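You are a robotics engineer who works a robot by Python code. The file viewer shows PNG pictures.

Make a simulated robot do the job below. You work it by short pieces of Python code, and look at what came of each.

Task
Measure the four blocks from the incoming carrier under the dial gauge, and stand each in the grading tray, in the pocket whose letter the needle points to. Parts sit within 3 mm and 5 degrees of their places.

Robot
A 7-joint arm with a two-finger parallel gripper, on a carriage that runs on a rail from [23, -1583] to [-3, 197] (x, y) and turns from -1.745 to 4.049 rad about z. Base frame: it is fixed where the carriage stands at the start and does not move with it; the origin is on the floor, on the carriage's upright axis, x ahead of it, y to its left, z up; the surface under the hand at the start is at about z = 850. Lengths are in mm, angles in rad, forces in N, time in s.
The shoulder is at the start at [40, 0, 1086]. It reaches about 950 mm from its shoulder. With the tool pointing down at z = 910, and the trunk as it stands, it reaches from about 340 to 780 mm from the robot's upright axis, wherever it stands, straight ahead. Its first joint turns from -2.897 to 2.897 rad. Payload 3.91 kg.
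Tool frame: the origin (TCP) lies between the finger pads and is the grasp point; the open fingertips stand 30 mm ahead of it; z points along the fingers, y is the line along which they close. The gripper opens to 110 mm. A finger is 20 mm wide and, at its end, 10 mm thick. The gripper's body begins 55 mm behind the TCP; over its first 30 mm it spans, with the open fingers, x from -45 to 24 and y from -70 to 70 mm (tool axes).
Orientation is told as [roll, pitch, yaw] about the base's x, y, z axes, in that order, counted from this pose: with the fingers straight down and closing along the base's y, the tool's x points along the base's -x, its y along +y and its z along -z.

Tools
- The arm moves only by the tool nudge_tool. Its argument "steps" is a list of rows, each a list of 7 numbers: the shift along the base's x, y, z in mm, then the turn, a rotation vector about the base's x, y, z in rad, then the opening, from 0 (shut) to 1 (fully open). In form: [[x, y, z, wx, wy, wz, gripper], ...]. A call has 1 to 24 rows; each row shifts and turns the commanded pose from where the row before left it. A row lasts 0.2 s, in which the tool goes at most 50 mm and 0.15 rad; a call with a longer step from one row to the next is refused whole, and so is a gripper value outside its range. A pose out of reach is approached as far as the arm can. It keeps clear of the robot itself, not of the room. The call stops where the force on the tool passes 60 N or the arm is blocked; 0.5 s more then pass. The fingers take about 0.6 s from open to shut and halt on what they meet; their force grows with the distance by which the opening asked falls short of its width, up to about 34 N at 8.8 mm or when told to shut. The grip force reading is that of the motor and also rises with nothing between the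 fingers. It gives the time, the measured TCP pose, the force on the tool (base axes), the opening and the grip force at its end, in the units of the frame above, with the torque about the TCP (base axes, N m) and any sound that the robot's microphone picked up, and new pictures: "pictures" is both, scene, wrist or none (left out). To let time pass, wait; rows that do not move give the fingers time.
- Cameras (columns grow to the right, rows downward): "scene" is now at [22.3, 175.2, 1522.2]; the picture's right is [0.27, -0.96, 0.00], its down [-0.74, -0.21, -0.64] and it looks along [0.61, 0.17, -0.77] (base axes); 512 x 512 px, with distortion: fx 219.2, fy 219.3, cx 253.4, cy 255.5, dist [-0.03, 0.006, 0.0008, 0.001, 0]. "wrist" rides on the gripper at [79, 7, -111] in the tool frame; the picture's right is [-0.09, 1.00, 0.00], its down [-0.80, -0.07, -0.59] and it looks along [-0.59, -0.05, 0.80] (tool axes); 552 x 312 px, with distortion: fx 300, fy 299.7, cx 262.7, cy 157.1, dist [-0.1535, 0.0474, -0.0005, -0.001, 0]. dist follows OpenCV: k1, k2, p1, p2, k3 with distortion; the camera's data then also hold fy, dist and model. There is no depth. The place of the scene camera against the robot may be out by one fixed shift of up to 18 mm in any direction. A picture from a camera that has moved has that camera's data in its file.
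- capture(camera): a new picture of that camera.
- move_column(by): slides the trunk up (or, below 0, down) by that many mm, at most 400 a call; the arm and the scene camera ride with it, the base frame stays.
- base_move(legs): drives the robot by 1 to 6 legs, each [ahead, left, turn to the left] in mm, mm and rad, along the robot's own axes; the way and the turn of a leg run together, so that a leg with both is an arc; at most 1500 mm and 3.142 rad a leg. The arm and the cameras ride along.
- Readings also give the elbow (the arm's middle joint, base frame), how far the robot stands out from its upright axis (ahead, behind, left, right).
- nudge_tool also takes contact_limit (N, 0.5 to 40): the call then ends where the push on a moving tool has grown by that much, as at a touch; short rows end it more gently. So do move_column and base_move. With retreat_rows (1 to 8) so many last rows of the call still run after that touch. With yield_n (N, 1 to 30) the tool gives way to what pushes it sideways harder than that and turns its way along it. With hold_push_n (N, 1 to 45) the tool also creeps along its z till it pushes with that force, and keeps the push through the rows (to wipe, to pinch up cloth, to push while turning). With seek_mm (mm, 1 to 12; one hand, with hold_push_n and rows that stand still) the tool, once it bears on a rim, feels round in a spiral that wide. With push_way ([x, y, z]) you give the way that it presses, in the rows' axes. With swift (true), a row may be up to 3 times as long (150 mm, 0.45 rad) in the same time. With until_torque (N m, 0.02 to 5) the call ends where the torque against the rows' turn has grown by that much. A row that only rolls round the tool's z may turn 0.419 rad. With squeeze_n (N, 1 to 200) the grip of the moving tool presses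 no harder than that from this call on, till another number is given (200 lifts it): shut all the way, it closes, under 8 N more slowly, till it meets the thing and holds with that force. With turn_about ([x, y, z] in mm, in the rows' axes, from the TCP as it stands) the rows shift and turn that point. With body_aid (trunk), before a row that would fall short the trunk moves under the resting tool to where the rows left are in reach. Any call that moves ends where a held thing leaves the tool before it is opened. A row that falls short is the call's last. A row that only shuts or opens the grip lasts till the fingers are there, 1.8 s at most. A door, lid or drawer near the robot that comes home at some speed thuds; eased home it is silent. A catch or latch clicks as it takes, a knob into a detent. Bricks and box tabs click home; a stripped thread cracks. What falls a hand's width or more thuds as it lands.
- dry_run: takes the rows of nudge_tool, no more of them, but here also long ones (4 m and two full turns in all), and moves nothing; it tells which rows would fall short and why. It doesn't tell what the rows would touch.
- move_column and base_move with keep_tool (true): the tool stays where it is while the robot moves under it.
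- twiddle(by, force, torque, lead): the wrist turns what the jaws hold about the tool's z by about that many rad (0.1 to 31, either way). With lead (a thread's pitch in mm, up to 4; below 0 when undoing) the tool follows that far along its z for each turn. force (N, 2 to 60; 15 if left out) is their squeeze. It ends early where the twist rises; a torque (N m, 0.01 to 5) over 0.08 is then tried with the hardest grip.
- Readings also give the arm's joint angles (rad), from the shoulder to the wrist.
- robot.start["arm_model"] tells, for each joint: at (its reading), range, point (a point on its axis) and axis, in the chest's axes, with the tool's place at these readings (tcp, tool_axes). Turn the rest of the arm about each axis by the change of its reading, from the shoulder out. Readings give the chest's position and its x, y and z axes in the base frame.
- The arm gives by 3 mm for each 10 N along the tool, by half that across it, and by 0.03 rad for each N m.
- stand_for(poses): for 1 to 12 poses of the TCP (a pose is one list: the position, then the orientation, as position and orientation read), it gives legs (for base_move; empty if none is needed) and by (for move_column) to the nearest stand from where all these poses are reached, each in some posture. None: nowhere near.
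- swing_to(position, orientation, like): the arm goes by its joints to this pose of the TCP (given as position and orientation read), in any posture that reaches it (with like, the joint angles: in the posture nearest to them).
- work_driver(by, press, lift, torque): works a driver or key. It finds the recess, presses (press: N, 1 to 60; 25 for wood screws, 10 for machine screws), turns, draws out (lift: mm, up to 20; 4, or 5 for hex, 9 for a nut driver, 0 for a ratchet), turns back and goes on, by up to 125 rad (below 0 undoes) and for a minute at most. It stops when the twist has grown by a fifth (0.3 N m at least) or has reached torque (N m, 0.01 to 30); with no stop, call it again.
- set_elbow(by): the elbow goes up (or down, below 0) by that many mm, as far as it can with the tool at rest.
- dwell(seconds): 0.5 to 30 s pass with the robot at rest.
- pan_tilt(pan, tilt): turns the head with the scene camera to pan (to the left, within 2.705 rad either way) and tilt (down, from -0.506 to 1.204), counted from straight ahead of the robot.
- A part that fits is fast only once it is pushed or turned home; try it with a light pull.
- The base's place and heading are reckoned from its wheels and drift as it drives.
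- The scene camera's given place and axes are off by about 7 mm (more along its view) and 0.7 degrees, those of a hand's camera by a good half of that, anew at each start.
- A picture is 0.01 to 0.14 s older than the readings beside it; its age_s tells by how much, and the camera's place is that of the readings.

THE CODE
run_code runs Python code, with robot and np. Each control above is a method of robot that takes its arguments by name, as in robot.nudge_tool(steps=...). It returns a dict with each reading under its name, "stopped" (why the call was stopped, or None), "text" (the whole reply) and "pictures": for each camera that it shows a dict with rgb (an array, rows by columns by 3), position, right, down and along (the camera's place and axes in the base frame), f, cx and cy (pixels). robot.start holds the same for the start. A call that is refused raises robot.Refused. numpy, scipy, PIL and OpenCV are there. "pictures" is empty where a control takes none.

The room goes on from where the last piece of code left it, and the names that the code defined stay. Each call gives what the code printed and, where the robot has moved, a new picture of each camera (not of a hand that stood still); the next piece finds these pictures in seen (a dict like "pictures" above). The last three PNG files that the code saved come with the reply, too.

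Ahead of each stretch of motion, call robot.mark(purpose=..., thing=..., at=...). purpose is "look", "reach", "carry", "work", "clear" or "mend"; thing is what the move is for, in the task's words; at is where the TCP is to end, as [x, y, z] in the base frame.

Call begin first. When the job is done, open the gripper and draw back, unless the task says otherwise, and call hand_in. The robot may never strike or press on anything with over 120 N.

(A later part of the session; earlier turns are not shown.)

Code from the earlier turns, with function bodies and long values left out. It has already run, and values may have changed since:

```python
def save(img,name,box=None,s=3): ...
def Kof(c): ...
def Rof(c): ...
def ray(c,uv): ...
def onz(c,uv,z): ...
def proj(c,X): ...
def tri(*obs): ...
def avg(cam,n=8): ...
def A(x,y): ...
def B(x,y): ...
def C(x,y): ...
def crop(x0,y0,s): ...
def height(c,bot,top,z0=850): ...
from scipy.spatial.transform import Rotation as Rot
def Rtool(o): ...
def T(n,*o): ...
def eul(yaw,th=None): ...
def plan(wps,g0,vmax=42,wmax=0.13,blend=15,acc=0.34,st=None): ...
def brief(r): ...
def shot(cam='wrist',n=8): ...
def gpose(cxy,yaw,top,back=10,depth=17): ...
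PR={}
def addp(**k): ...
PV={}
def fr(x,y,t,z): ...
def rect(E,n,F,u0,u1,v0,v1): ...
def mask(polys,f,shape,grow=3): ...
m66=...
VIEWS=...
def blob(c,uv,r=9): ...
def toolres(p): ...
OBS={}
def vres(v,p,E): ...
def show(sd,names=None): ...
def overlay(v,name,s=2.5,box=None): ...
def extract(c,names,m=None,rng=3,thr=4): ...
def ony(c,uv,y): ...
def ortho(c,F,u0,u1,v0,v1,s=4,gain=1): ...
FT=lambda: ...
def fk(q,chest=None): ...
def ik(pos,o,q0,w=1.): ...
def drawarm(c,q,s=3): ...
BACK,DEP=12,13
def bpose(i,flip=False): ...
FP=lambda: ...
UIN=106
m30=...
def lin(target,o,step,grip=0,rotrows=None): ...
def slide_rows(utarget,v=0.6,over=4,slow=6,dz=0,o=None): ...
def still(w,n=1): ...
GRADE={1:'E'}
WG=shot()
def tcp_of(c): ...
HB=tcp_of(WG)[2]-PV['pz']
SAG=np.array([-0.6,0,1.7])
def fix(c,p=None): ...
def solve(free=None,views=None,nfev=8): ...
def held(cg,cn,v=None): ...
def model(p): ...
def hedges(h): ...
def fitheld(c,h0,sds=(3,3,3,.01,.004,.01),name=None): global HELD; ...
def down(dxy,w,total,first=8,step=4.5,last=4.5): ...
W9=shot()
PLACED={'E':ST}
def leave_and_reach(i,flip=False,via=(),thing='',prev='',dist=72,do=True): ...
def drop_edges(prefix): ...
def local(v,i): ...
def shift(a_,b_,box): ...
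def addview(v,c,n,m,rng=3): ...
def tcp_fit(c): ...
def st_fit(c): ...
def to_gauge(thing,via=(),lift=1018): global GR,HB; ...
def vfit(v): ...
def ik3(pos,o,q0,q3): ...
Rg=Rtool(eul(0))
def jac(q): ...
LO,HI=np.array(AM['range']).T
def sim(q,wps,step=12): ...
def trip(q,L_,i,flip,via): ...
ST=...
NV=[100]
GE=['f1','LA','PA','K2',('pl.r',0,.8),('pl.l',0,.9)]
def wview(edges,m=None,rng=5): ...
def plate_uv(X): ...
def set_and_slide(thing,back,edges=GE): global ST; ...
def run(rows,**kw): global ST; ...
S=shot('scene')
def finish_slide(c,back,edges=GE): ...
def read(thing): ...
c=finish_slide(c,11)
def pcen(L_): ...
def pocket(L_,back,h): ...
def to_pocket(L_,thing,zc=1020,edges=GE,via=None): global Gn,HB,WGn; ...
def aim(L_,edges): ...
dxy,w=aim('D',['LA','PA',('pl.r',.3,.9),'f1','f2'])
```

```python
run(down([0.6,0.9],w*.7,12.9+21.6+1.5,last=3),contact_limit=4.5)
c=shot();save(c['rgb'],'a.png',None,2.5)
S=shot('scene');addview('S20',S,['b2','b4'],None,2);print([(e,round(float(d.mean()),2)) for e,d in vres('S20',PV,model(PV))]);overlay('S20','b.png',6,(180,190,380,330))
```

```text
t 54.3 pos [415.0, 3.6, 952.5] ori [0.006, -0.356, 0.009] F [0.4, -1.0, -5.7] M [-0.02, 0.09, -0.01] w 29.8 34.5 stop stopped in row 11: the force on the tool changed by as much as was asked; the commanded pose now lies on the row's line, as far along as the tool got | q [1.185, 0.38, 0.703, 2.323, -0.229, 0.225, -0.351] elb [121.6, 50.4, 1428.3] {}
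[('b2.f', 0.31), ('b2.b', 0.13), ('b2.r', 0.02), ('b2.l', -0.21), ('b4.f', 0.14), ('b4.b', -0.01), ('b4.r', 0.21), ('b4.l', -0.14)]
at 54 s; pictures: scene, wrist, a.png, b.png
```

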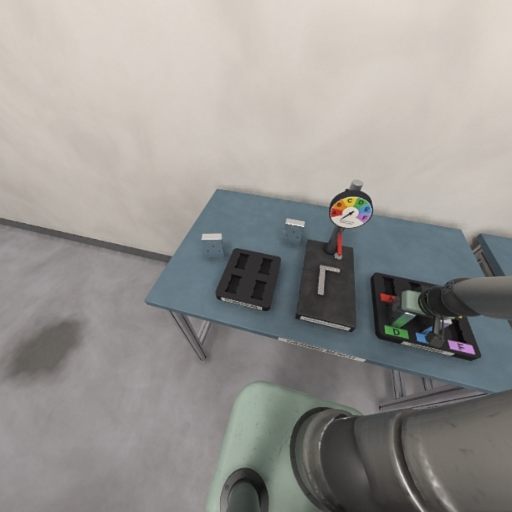

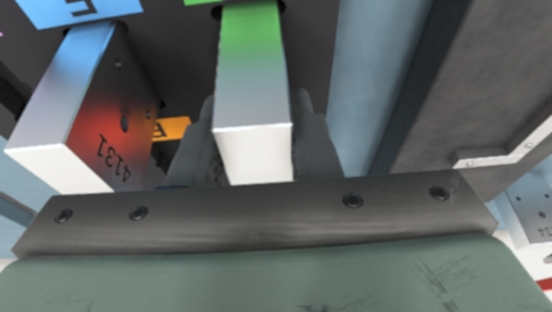

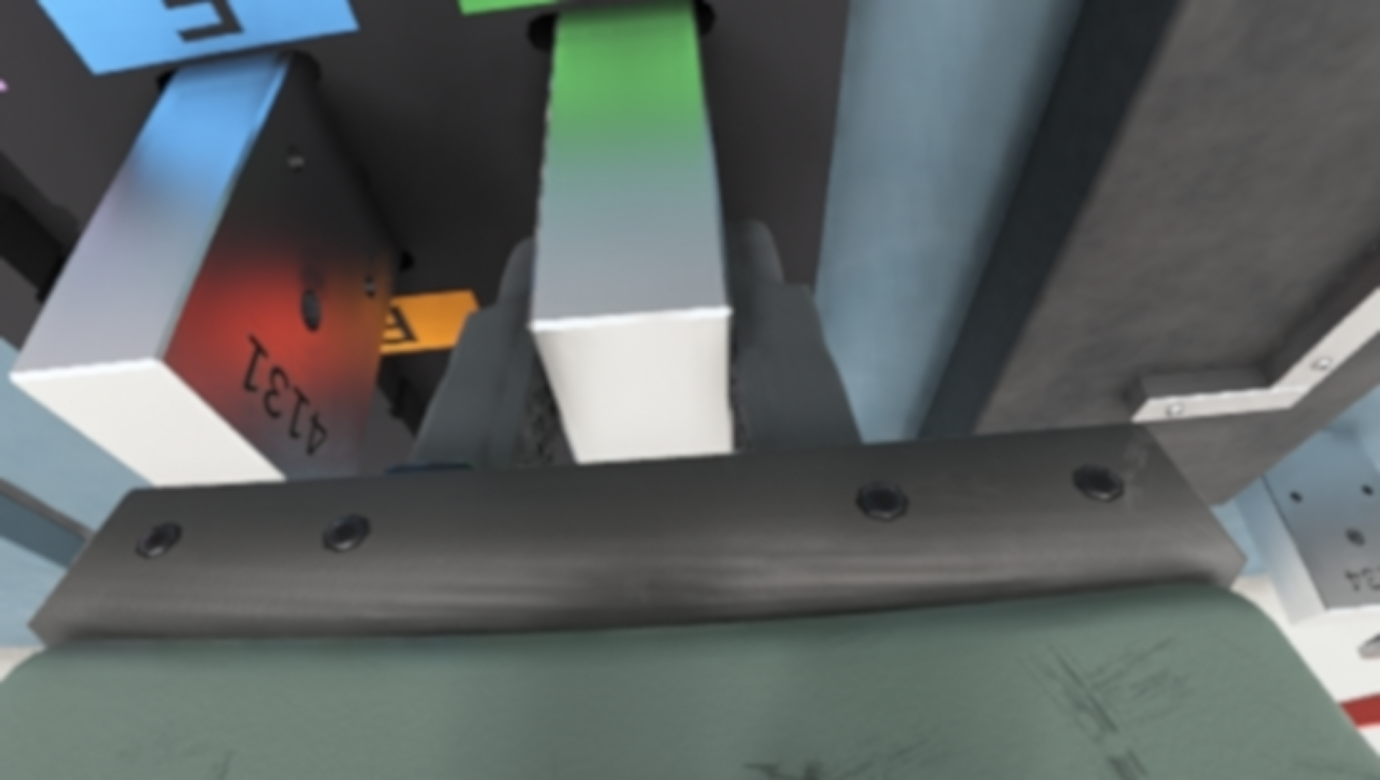

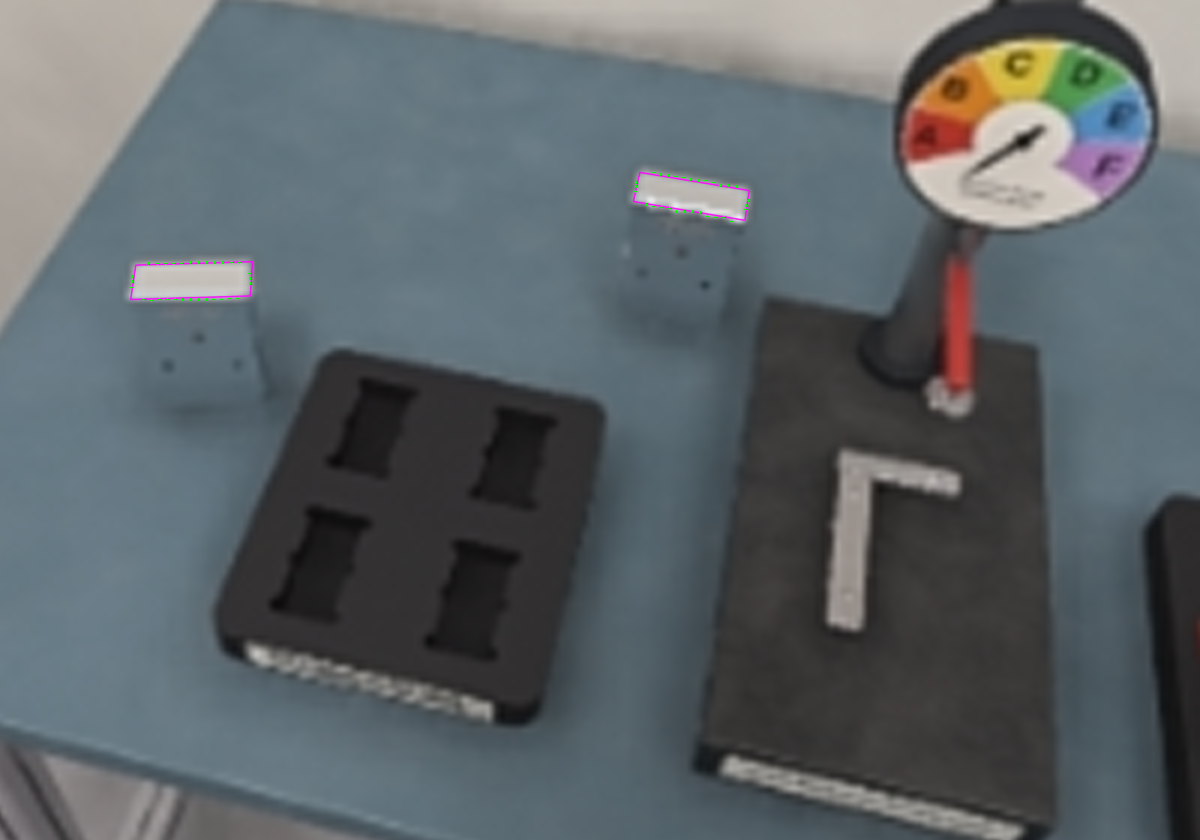

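```python
PLACED['D']=ST
def seg(a_,b_,n): return np.linspace(np.array(a_,float),np.array(b_,float),n)
ang=np.linspace(0,6.28,24)
GO=np.vstack([seg([500,214,1000],[610,215,1000],12),seg([500,214,1020],[610,215,1020],12),seg([600,215,1020],[600,215,1190],12)]+
 [np.c_[x+0*ang,214+r_*np.cos(ang),1112+r_*np.sin(ang)] for x in(585,620) for r_ in(30,63)]+
 [np.c_[646+20*np.cos(ang),214+20*np.sin(ang),z+0*ang] for z in range(890,1210,20)]+[np.c_[513+13*np.cos(ang),214+13*np.sin(ang),1000+0*ang]])
def boxd(P_,lo,hi): return np.linalg.norm(np.maximum(0,np.maximum(np.array(lo)-P_,P_-np.array(hi))),axis=1).min()
def capd(P_,a_,b_,r_):
    t=np.clip((P_-a_)@(b_-a_)/((b_-a_)@(b_-a_)),0,1);return np.linalg.norm(P_-a_-t[:,None]*(b_-a_),axis=1).min()-r_
def check(rows,holding=False,q=None,st=None):
    st=st or ST;q=np.array(q if q is not None else ST['joint angles']);p=np.array(st['position'],float);R=Rtool(st['orientation']);m=[]
    for r in rows:
        for k in range(3):
            p=p+np.array(r[:3])/3;R=Rot.from_rotvec(np.array(r[3:6])/3).as_matrix()@R
            J,tc,Rq=jac(q);q=np.clip(q+J.T@np.linalg.solve(J@J.T+1e-5*np.eye(6),np.r_[(p-tc)/1000,Rot.from_matrix(R@Rq.T).as_rotvec()]),LO,HI)
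            P_=fk(q)[0];Gt=(GO-p)@R
            m.append([boxd(Gt,[-12,-58,-55],[12,58,30]),boxd(Gt,[-50,-85,-130],[45,85,-55]),boxd(Gt,[50,-20,-150],[105,35,-90]),capd(GO,P_[5],p-100*R[:,2],50),capd(GO,P_[3],P_[5],60),boxd(Gt,[-50,-15,-30],[60,15,110]) if holding else 999])
    print('clearance fingers, body, camera, wrist, forearm, block',np.min(m,0),'q',q.round(2).tolist(),'elbow',fk(q)[0][3]);return q
via=[(np.array([440,200,1022]),eul(.35,0.05),62)]
rows=leave_and_reach(2,via=via,do=False,dist=70);q=check(rows)
if q[1]>0:
    leave_and_reach(2,via=via,thing='third block',prev='second block in pocket D',dist=70)
    W20=shot();S21=shot('scene')
    addview('W20',W20,['b2'],m66,6)
    print([(e,round(float(d.mean()),2)) for e,d in vres('W20',PV,model(PV))])
    overlay('W20','a.png');save(S21['rgb'],'b.png',(340,220,500,380),6)
```

```text
19 [ 539.6  615.2 1006.2] every row is in reach
clearance fingers, body, camera, wrist, forearm, block [  3.5  30.5 104.9  67.4  95.2 999. ] q [-0.04, 1.09, 1.16, 1.25, -0.71, 1.13, -0.85] elbow [ 380.3  239.4 1248.8]
19 [ 539.6  615.2 1006.2] every row is in reach
t 55.0 pos [414.1, 3.2, 951.6] ori [0.004, -0.356, 0.009] F [-0.4, -0.2, -0.7] M [0.01, 0.04, 0.0] w 48.1 0.1 stop None | q [1.18, 0.384, 0.695, 2.323, -0.232, 0.22, -0.349] elb [122.6, 43.8, 1427.1] {}
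t 59.2 pos [538.9, 615.9, 1004.3] ori [-0.001, -0.348, 1.892] F [0.5, -0.5, -0.4] M [0.03, -0.01, -0.02] w 65.1 0.1 stop None | q [-0.033, 1.094, 1.154, 1.264, -0.714, 1.121, -0.846] elb [382.7, 237.7, 1250.1] {}
[('b2.f', -3.04), ('b2.b', -2.46), ('b2.r', 3.18), ('b2.l', 4.69)]
at 59 s; pictures: scene, wrist, a.png, b.png
```

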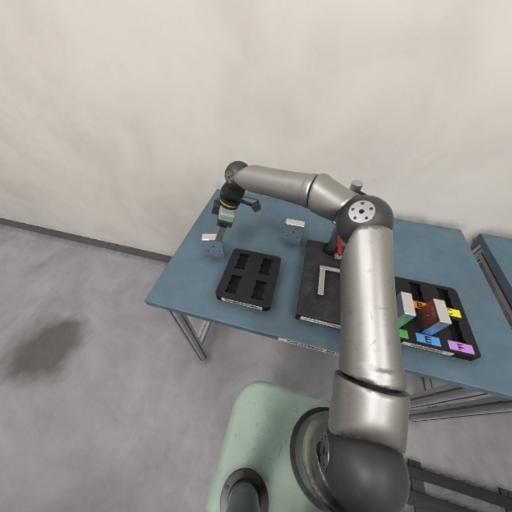

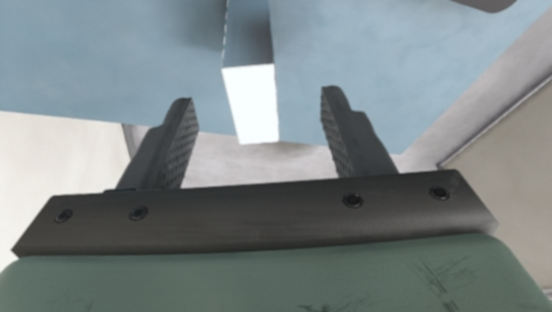

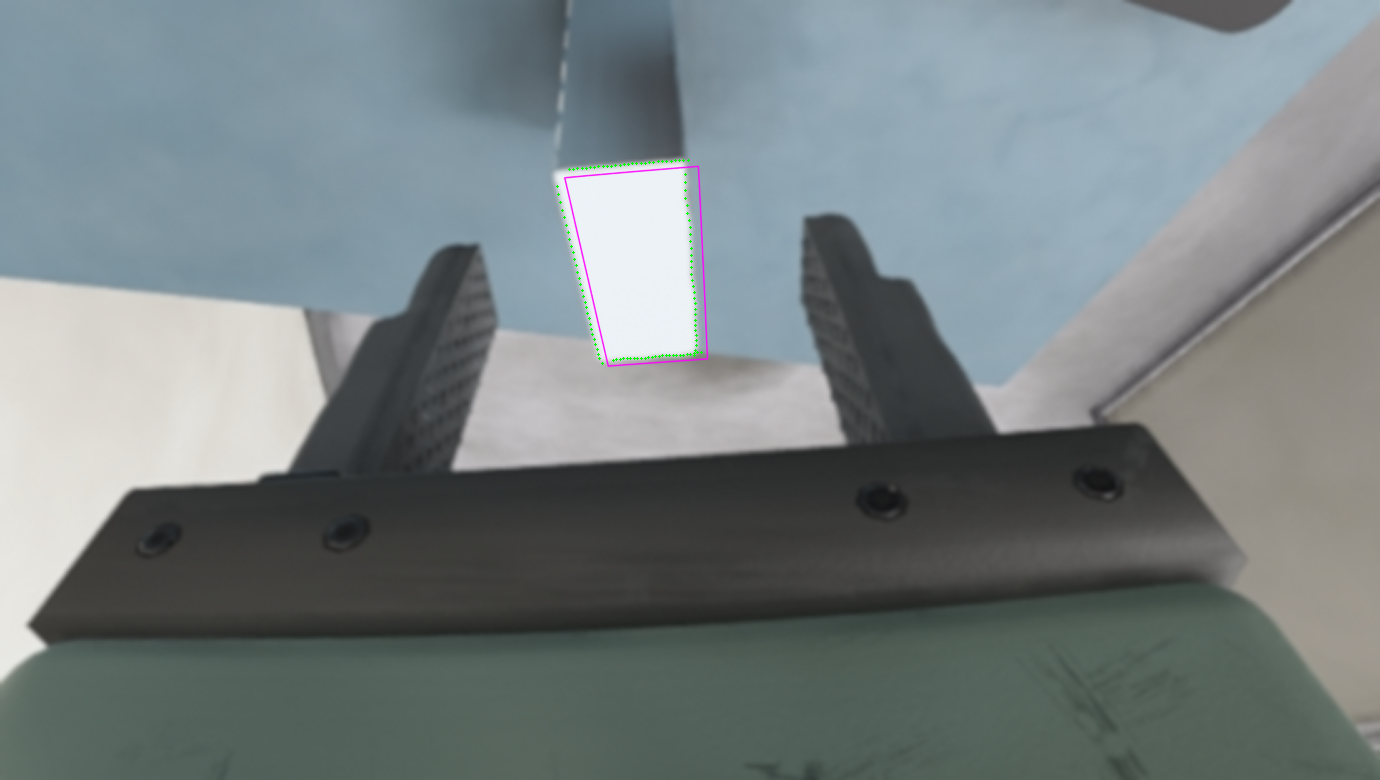

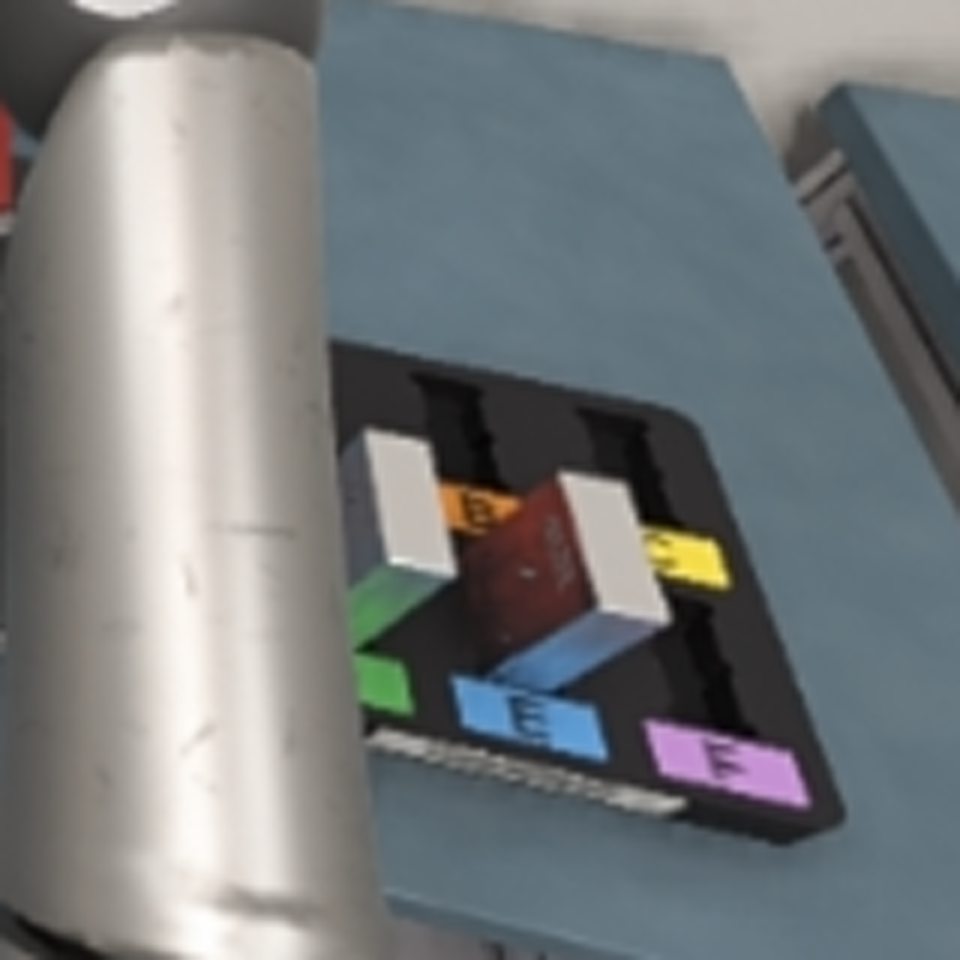

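```python
def descend(i,v,c,thing,flip=False):
    PR[f'b{i}z']=(953,1.5);free=[f'b{i}{x}' for x in 'xytz']
    solve(free,[v]);cc,n,m=VIEWS[v];OBS[v]=extract(cc,n,m,2,thr=2.5);sd,_=solve(free,[v]);show(sd)
    g,o=bpose(i,flip);g[2]=942;print(g)
    robot.mark(purpose="reach",thing=thing,at=g.tolist())
    rows=plan([(g,o,50)],66,st=st_fit(c));check(rows);run(rows)
    W=shot();save(W['rgb'],'a.png',None,2.5);return W
W21=descend(2,'W20',W20,'third block')
```

```text
b2x 530.9±0.1; b2y 650.0±0.3; b2t 1.8929±0.0033; b2z 951.2±0.3
[534.7 638.7 942. ]
clearance fingers, body, camera, wrist, forearm, block [313.4 251.  190.  234.8 115.7 999. ] q [-0.1, 1.18, 1.1, 1.24, -0.76, 1.04, -0.83] elbow [ 390.8  263.2 1216.8]
t 60.7 pos [535.6, 640.3, 943.3] ori [-0.001, -0.348, 1.894] F [-0.6, 0.5, -0.2] M [0.02, -0.04, -0.02] w 48.9 0.0 stop None | q [-0.106, 1.175, 1.086, 1.241, -0.749, 1.035, -0.836] elb [389.2, 262.0, 1218.7] {}
at 61 s; pictures: scene, wrist, a.png
```

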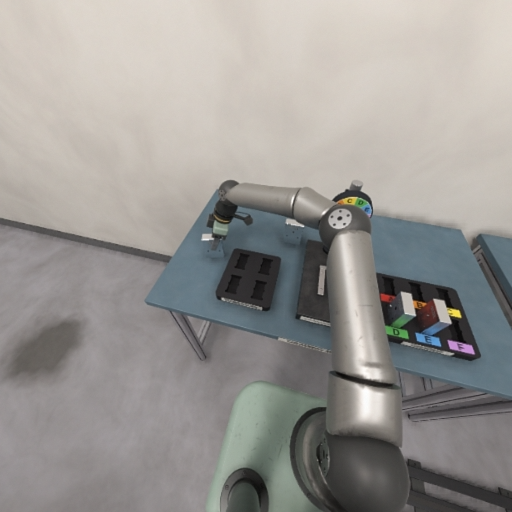

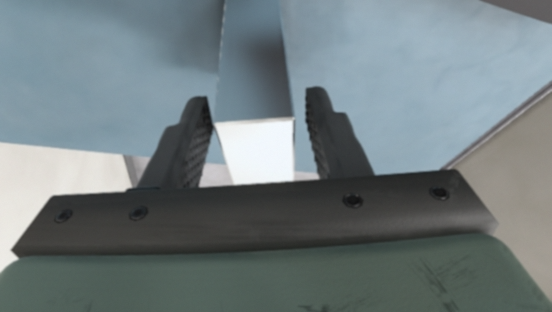

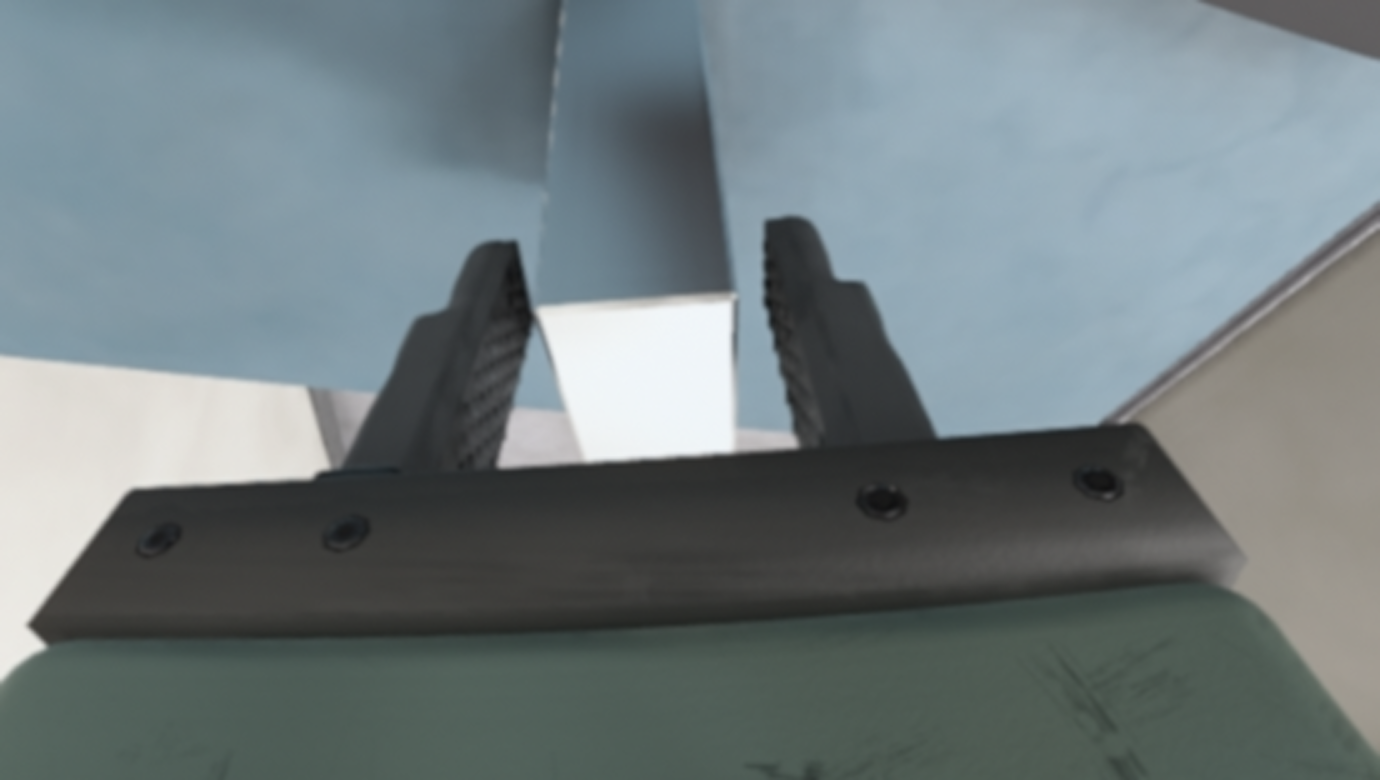

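```python
def check(rows,holding=False,q=None,st=None):
    st=st or ST;q=np.array(q if q is not None else ST['joint angles']);p=np.array(st['position'],float);R=Rtool(st['orientation']);m=[]
    for r in rows:
        hw=(15 if holding else r[6]*55)+20
        for k in range(3):
            p=p+np.array(r[:3])/3;R=Rot.from_rotvec(np.array(r[3:6])/3).as_matrix()@R
            J,tc,Rq=jac(q);q=np.clip(q+J.T@np.linalg.solve(J@J.T+1e-5*np.eye(6),np.r_[(p-tc)/1000,Rot.from_matrix(R@Rq.T).as_rotvec()]),LO,HI)
            P_=fk(q)[0];Gt=(GO-p)@R
            m.append([boxd(Gt,[-12,-hw,-55],[12,hw,30]),boxd(Gt,[-50,-85,-130],[45,85,-55]),boxd(Gt,[50,-20,-150],[105,35,-90]),capd(GO,P_[5],p-100*R[:,2],50),capd(GO,P_[3],P_[5],60),boxd(Gt@Rg.T,[-26,-15,-96],[49,15,13]) if holding else 999])
    m=np.min(m,0);print('clearance fingers, body, camera, wrist, forearm, block',m,'q',q.round(2).tolist(),'elbow',fk(q)[0][3]);return q,m.min()
def to_gauge(thing,via=(),lift=1018):
    global HB,GR
    if ST['gripper_width']>32: run(still(0));GR=ST
    assert 28<ST['gripper_width']<31.5
    p0=np.array(ST['position']);HB=p0[2]-848.3
    tgt=FP()(UIN-BACK,-3.5,HB+7)+SAG;og=np.array([0,GR['orientation'][1]-.003,PV['pth']])
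    rows=plan([(np.r_[p0[:2],lift],ST['orientation'],0)]+list(via)+[(np.r_[tgt[:2]-[12,0],1022],og,0),(tgt,og,0)],0,blend=12,vmax=47,wmax=.145)
    t=robot.dry_run(steps=rows[:24])['text'];print(len(rows),tgt,t);assert 'every row' in t
    q,m=check(rows,True);assert m>6 and q[1]>0
    robot.mark(purpose="carry",thing=thing+" to the dial gauge",at=FP()(UIN-BACK,-2.5,HB).tolist())
    run(rows)
to_gauge('third block',via=[(np.array([432,280,1022]),eul(.15),0)],lift=1005)
c=wview(GE);overlay(c['id'],'a.png');print(plate_uv(tcp_fit(c)),HB)
```

```text
t 61.6 pos [535.6, 640.3, 943.5] ori [0.001, -0.348, 1.894] F [-0.8, -1.0, 0.6] M [-0.03, -0.04, 0.02] w 29.9 34.2 stop None | q [-0.106, 1.176, 1.086, 1.237, -0.749, 1.038, -0.838] elb [389.2, 262.0, 1218.7] {'mean force': [-0.93, -0.4, 0.5]}
18 [442.5 209.  991.7] every row is in reach
clearance fingers, body, camera, wrist, forearm, block [ 44.2  50.2 138.1  63.1 118.5   8.6] q [0.6, 0.2, 0.69, 2.37, -0.52, 0.29, 0.51] elbow [ 137.9  154.  1454.9]
t 65.7 pos [441.8, 208.8, 993.3] ori [-0.01, -0.349, 0.021] F [0.1, -0.1, -6.2] M [0.0, 0.1, 0.0] w 29.9 34.2 stop None | q [0.63, 0.202, 0.726, 2.372, -0.541, 0.307, 0.534] elb [135.9, 151.4, 1458.1] {}
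W107 [ 0.2 -1.   0.4] 19 [] tcp [441.4 207.5 993.2]
[ 92.3  -5.  105.3] 95.20000000000005
at 66 s; pictures: scene, wrist, a.png
```

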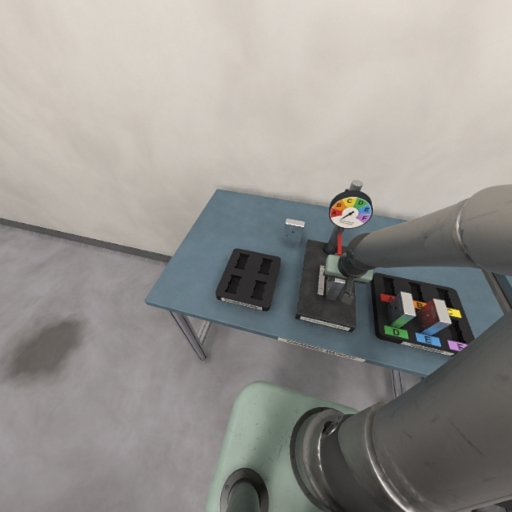

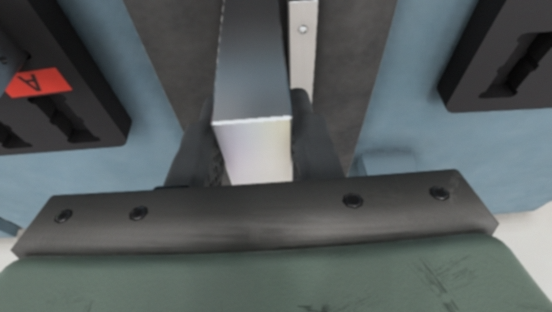

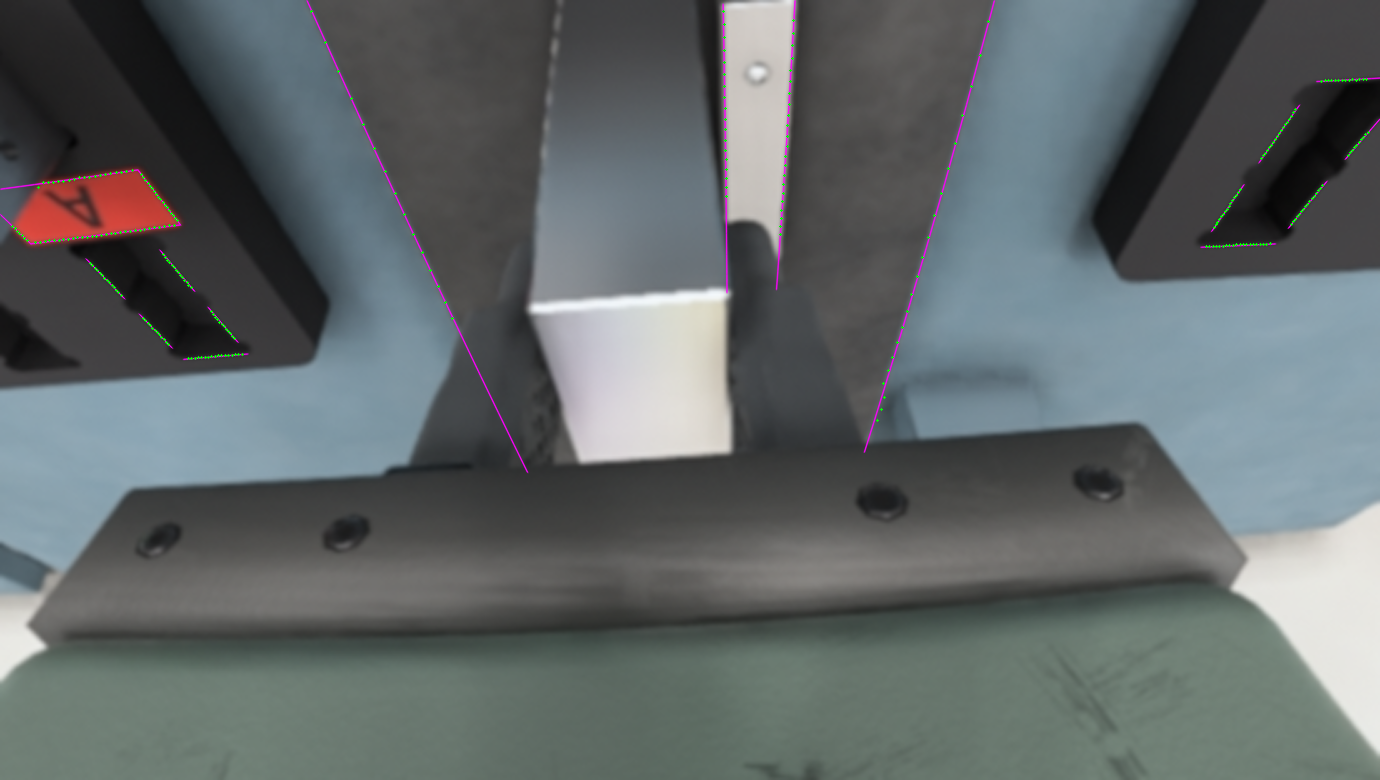

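```python
def measure(thing,c,back,edges=GE):
    og=np.array([0,GR['orientation'][1],PV['pth']])
    off=np.array(ST['position'])-tcp_fit(c)
    run(lin(FP()(UIN-back,-1.5,HB-5)+off,og,1.8,rotrows=3),contact_limit=3.5)
    c=wview(edges);uv=plate_uv(tcp_fit(c));print('on plate',uv,HB)
    assert ST['stopped'] and abs(uv[2]-HB)<3.5
    robot.mark(purpose="carry",thing=thing+" under the dial gauge, to the stop",at=FP()(PV['fx1']-36-back,0,HB).tolist())
    c=finish_slide(c,back,edges)
    return read(thing)
Wr3,Sr3=measure('third block',c,11)
```

```text
t 67.8 pos [444.4, 210.7, 983.0] ori [0.003, -0.352, 0.008] F [-0.1, 0.6, -6.5] M [0.0, 0.08, 0.0] w 29.9 33.8 stop stopped in row 8: the force on the tool changed by as much as was asked; the commanded pose now lies on the row's line, as far along as the tool got | q [0.572, 0.227, 0.672, 2.374, -0.597, 0.279, 0.604] elb [149.3, 151.4, 1451.1] {}
W108 [ 0.7 -0.4 -0.8] 18 [] tcp [443.6 210.7 983.4]
on plate [94.6 -1.8 95.6] 95.20000000000005
t 69.8 pos [483.9, 213.8, 983.4] ori [-0.001, -0.349, 0.017] F [-0.7, 0.0, -4.1] M [-0.07, -0.02, 0.0] w 29.9 34.1 stop None | q [0.51, 0.314, 0.628, 2.253, -0.637, 0.337, 0.618] elb [177.8, 140.1, 1440.4] {}
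t 71.1 pos [487.6, 212.7, 983.8] ori [0.002, -0.35, 0.02] F [0.4, 0.3, -4.2] M [-0.06, 0.09, -0.01] w 29.9 34.0 stop stopped in row 4: the force on the tool changed by as much as was asked; the commanded pose now lies on the row's line, as far along as the tool got | q [0.515, 0.319, 0.628, 2.246, -0.635, 0.339, 0.611] elb [176.0, 137.8, 1438.9] {}
W109 [ 0.4 -0.6  0. ] 13 [] tcp [485.8 212.1 983.2]
at stop [136.7  -1.   95.4] expected u 138.68634683919385
t 73.2 pos [487.0, 212.8, 982.4] ori [0.002, -0.35, 0.02] F [0.3, -0.1, -0.7] M [0.04, 0.01, 0.0] w 40.1 0.1 stop None | q [0.506, 0.321, 0.623, 2.246, -0.641, 0.337, 0.618] elb [178.2, 138.5, 1438.1] {'mean force': [0.01, 0.2, -0.43]}
at 73 s; pictures: scene, wrist, a.png, b.png
```

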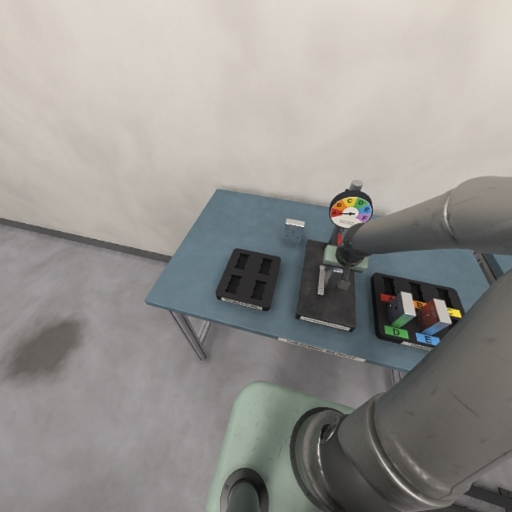

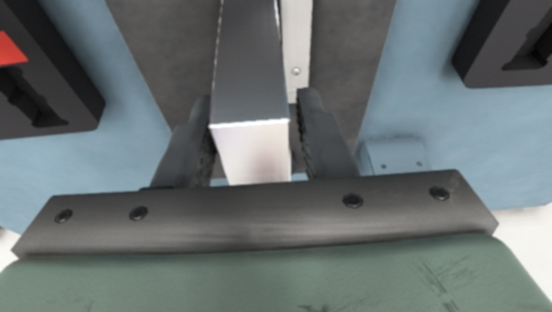

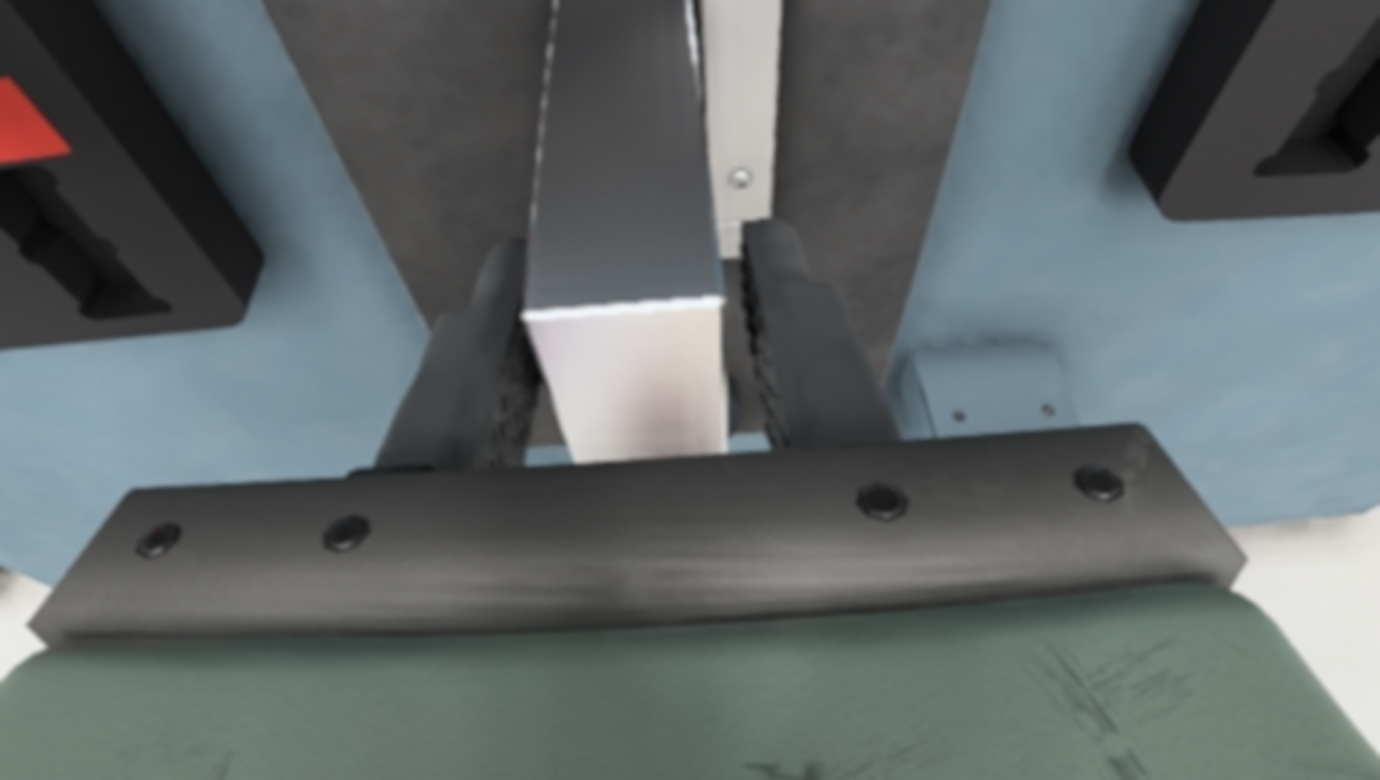

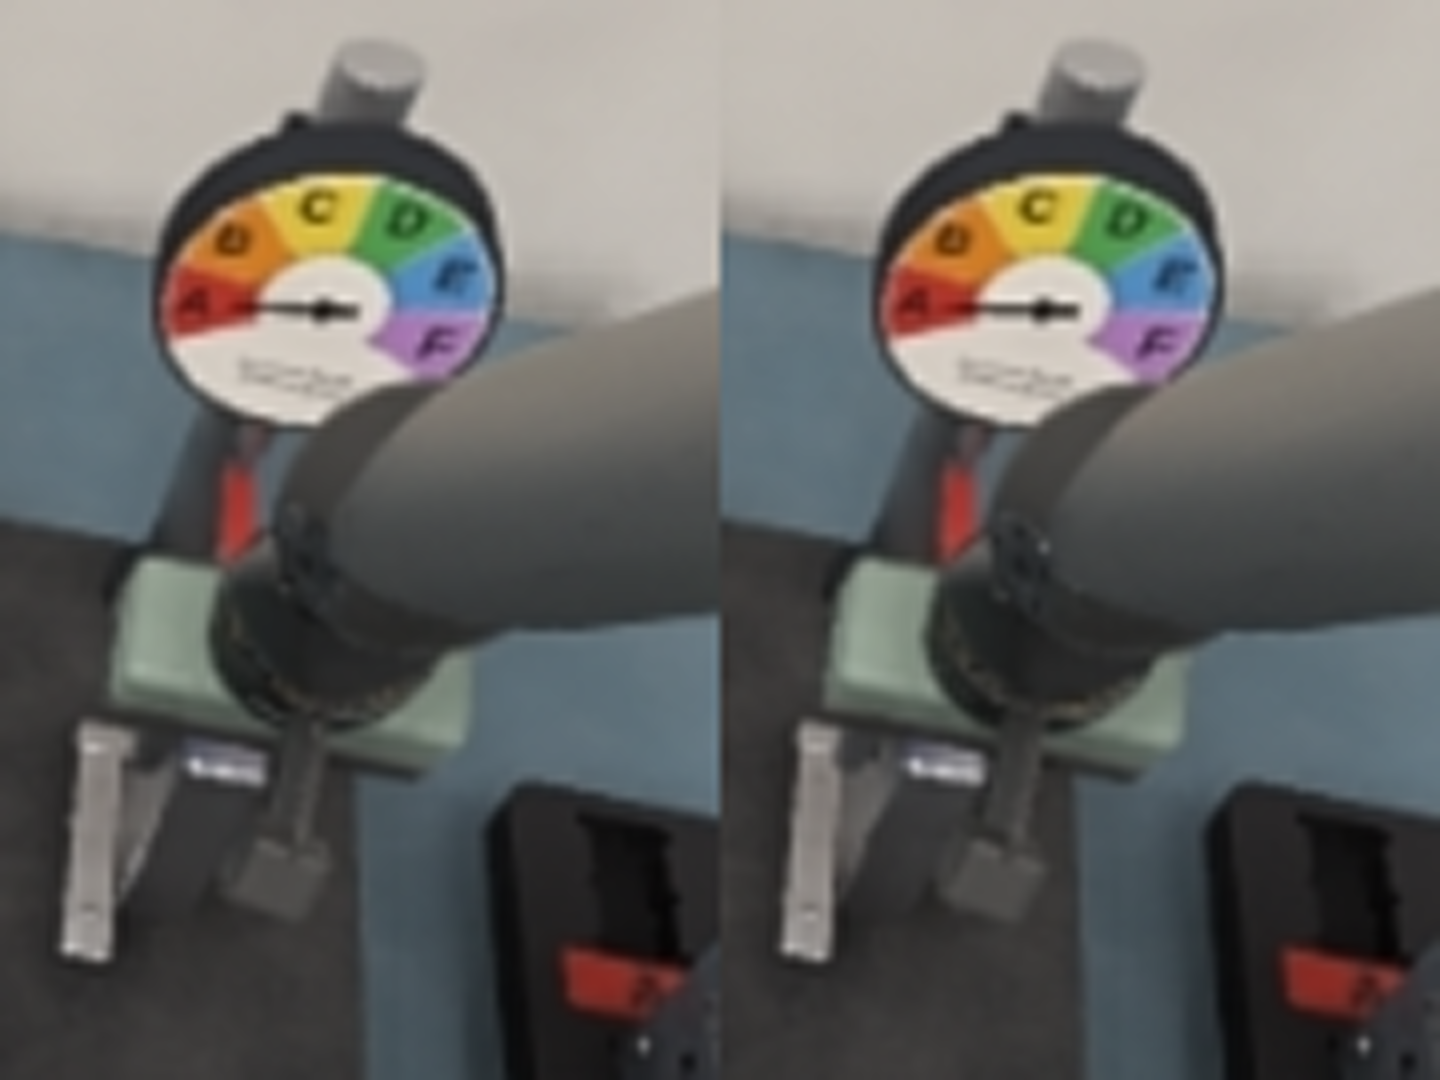

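```python
GRADE[2]='A'
def placed_clear(rows,p0):
    P_=np.vstack([p0,p0+np.cumsum(np.array(rows)[:,:3],0)]);P_=np.vstack([np.linspace(u,v,8) for u,v in zip(P_,P_[1:])]);m=999
    for L_ in PLACED:
        c_=pcen(L_);d=np.c_[np.abs(P_[:,0]+12-c_[0])-72,np.abs(P_[:,1]-c_[1])-30,P_[:,2]-95-963];m=min(m,np.linalg.norm(np.maximum(d,0),axis=1).min())
    print('clear of placed blocks',m);return m
def to_pocket(L_,thing,zc=1020,edges=GE,via=()):
    global WGn,HB,Gn
    if ST['gripper_width']>32:
        robot.mark(purpose="reach",thing=thing,at=list(ST['position']))
        run(still(0));Gn=ST;WGn=wview(edges)
    assert 28<ST['gripper_width']<31.5
    p0=tcp_fit(WGn);HB=p0[2]-PV['pz'];bk=held(WGn,WGn)[4];print('HB',HB,'back',bk)
    ux=FP()(1,0)-FP()(0,0);uy=FP()(0,1)-FP()(0,0);ot=np.array([0,Gn['orientation'][1],PV['tth']])
    tgt=pocket(L_,bk,HB+12)+[0,0,1.5]
    rows=plan([(p0-46*ux-3*uy+[0,0,2],ot,0),(p0-58*ux-25*uy+[0,0,28],ot,0)]+[(np.array(m_,float),ot,0) for m_ in via]+[(np.r_[tgt[:2],zc],ot,0),(tgt,ot,0)],0,blend=8,acc=.25,st=st_fit(WGn))
    t=robot.dry_run(steps=rows[:24])['text'];print(len(rows),t);assert 'every row' in t
    print(p0+np.cumsum(np.array(rows)[:,:3],0))
    q,m=check(rows[3:],True,st={'position':p0+np.sum(np.array(rows)[:3,:3],0),'orientation':ot});assert m>8 and placed_clear(rows,p0)>15
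    robot.mark(purpose="carry",thing=f"{thing} to pocket {L_} of the grading tray",at=pocket(L_,bk,HB-21.5).tolist())
    run(rows)
to_pocket('A','third block',zc=1012,via=[(445,150,1014),(520,70,1014)])
dxy,w=aim('A',['LB','PB','PC','LC',('pl.r',.5,.95),'f1','f2'])
```

```text
t 73.8 pos [487.0, 212.6, 982.3] ori [0.0, -0.349, 0.017] F [-0.2, -0.4, -0.3] M [0.03, -0.02, -0.04] w 29.6 34.1 stop None | q [0.506, 0.321, 0.623, 2.246, -0.641, 0.337, 0.618] elb [178.2, 138.5, 1438.1] {'mean force': [-0.07, -0.53, -0.02]}
W110 [-0.6 -0.3  0.6] 13 [] tcp [485.7 212.2 982.2]
HB 94.37932382421673 back 13.038911438198577
11 every row is in reach
[[ 475.3  211.4  982.7]
 [ 454.6  209.7  983.6]
 [ 433.6  196.7  998.1]
 [ 439.6  161.8 1012.8]
 [ 464.7  128.9 1014. ]
 [ 493.3   98.5 1014. ]
 [ 519.3   66.4 1013.8]
 [ 524.4   33.5 1012.9]
 [ 527.3    8.9 1010.4]
 [ 528.     3.6  995.5]
 [ 528.     3.5  987.2]]
clearance fingers, body, camera, wrist, forearm, block [ 40.7  39.2 132.9  78.5 117.3  18.6] q [1.02, 0.53, 0.74, 1.98, -0.47, 0.47, -0.04] elbow [ 172.7   22.6 1401.8]
clear of placed blocks 38.17621289289415
t 76.5 pos [528.7, 5.0, 988.4] ori [0.003, -0.344, 0.009] F [0.3, 0.7, -5.6] M [-0.01, 0.05, 0.01] w 29.7 33.4 stop None | q [1.004, 0.524, 0.723, 1.974, -0.445, 0.473, -0.049] elb [172.9, 24.6, 1404.9] {}
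W111 [0.6 0.5 0.7] 15 [('pl.r', -1.16)] tcp [528.    4.1 988.5]
to go [  0.6  -0.4 -14.6] turn [ 0.2 -5.9  3.7] shift [ -0.   -0.4 -14.7]
at 76 s; pictures: scene, wrist, a.png
```

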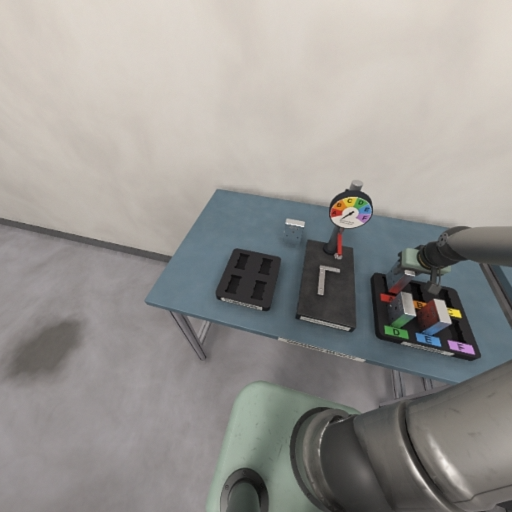

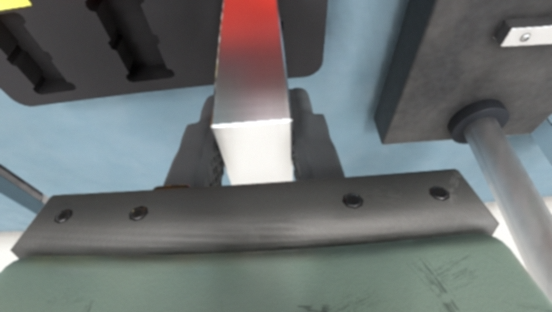

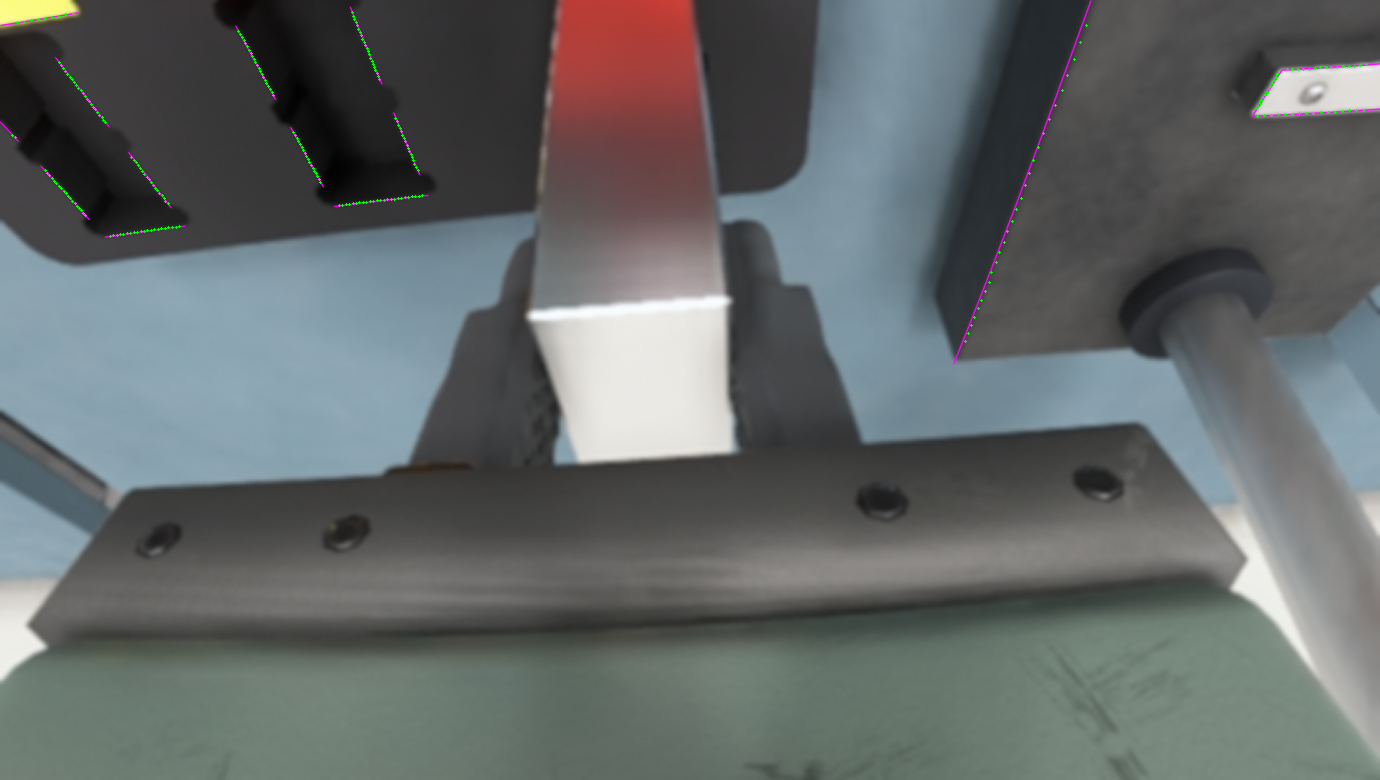

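```python
run(down([0.0,-0.5],w*.6,14.6+21.6+1.5,last=3),contact_limit=4.5)
c=shot();save(c['rgb'],'a.png',None,2.5)
S=shot('scene');addview('S22',S,['b4'],None,2);print([(e,round(float(d.mean()),2)) for e,d in vres('S22',PV,model(PV))]);overlay('S22','b.png',6,(260,190,480,360))
cc=fix(WGn);print('b4 near bottom edge',onz(cc,C(915,350),848.5),onz(cc,C(1058,343),848.5),[PV['b4'+x] for x in 'xytz'])
for flip,via in [(True,[(np.array([445,110,1030]),eul(0,0.15),58),(np.array([440,270,1025]),eul(-.2,0.1),62),(np.array([540,370,1025]),eul(-.8,0.2),64)]),
                 (False,[(np.array([445,110,1030]),eul(0,0.15),58),(np.array([440,270,1025]),eul(0,0.1),62),(np.array([540,420,1025]),eul(.5,0.2),64),(np.array([690,430,1025]),eul(1.6),64)])]:
    rows=leave_and_reach(4,flip,via=via,do=False,dist=68);check(rows)
```

```text
t 79.1 pos [529.0, 4.0, 951.3] ori [0.006, -0.352, 0.01] F [0.7, -0.5, -6.9] M [-0.04, 0.02, 0.03] w 29.7 34.2 stop stopped in row 11: the force on the tool changed by as much as was asked; the commanded pose now lies on the row's line, as far along as the tool got | q [0.942, 0.576, 0.641, 1.993, -0.494, 0.382, -0.014] elb [192.3, 18.8, 1391.2] {}
[('b4.f', 0.17), ('b4.b', 0.03), ('b4.r', 0.23), ('b4.l', -0.2)]
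b4 near bottom edge [678.4 334.7 848.5] [679.7 410.2 848.5] [np.float64(688.151983328606), np.float64(368.4522734311189), np.float64(1.6031108066300164), np.float64(954.5008503836006)]
20 [ 687.   403.7 1005.4] every row is in reach
clearance fingers, body, camera, wrist, forearm, block [ 37.5  56.1 146.6  65.4  94.1 999. ] q [-0.28, 1.06, 0.34, 0.78, -0.61, 1.52, 2.11] elbow [ 368.9  303.1 1244.2]
24 [ 689.3  333.2 1005.4] every row is in reach
clearance fingers, body, camera, wrist, forearm, block [ 34.7   0.    0.   -2.3 -47.1 999. ] q [0.4, 1.16, 1.18, 1.12, -0.72, 1.25, -1.07] elbow [ 376.9   86.8 1228.2]
at 79 s; pictures: scene, wrist, a.png, b.png
```

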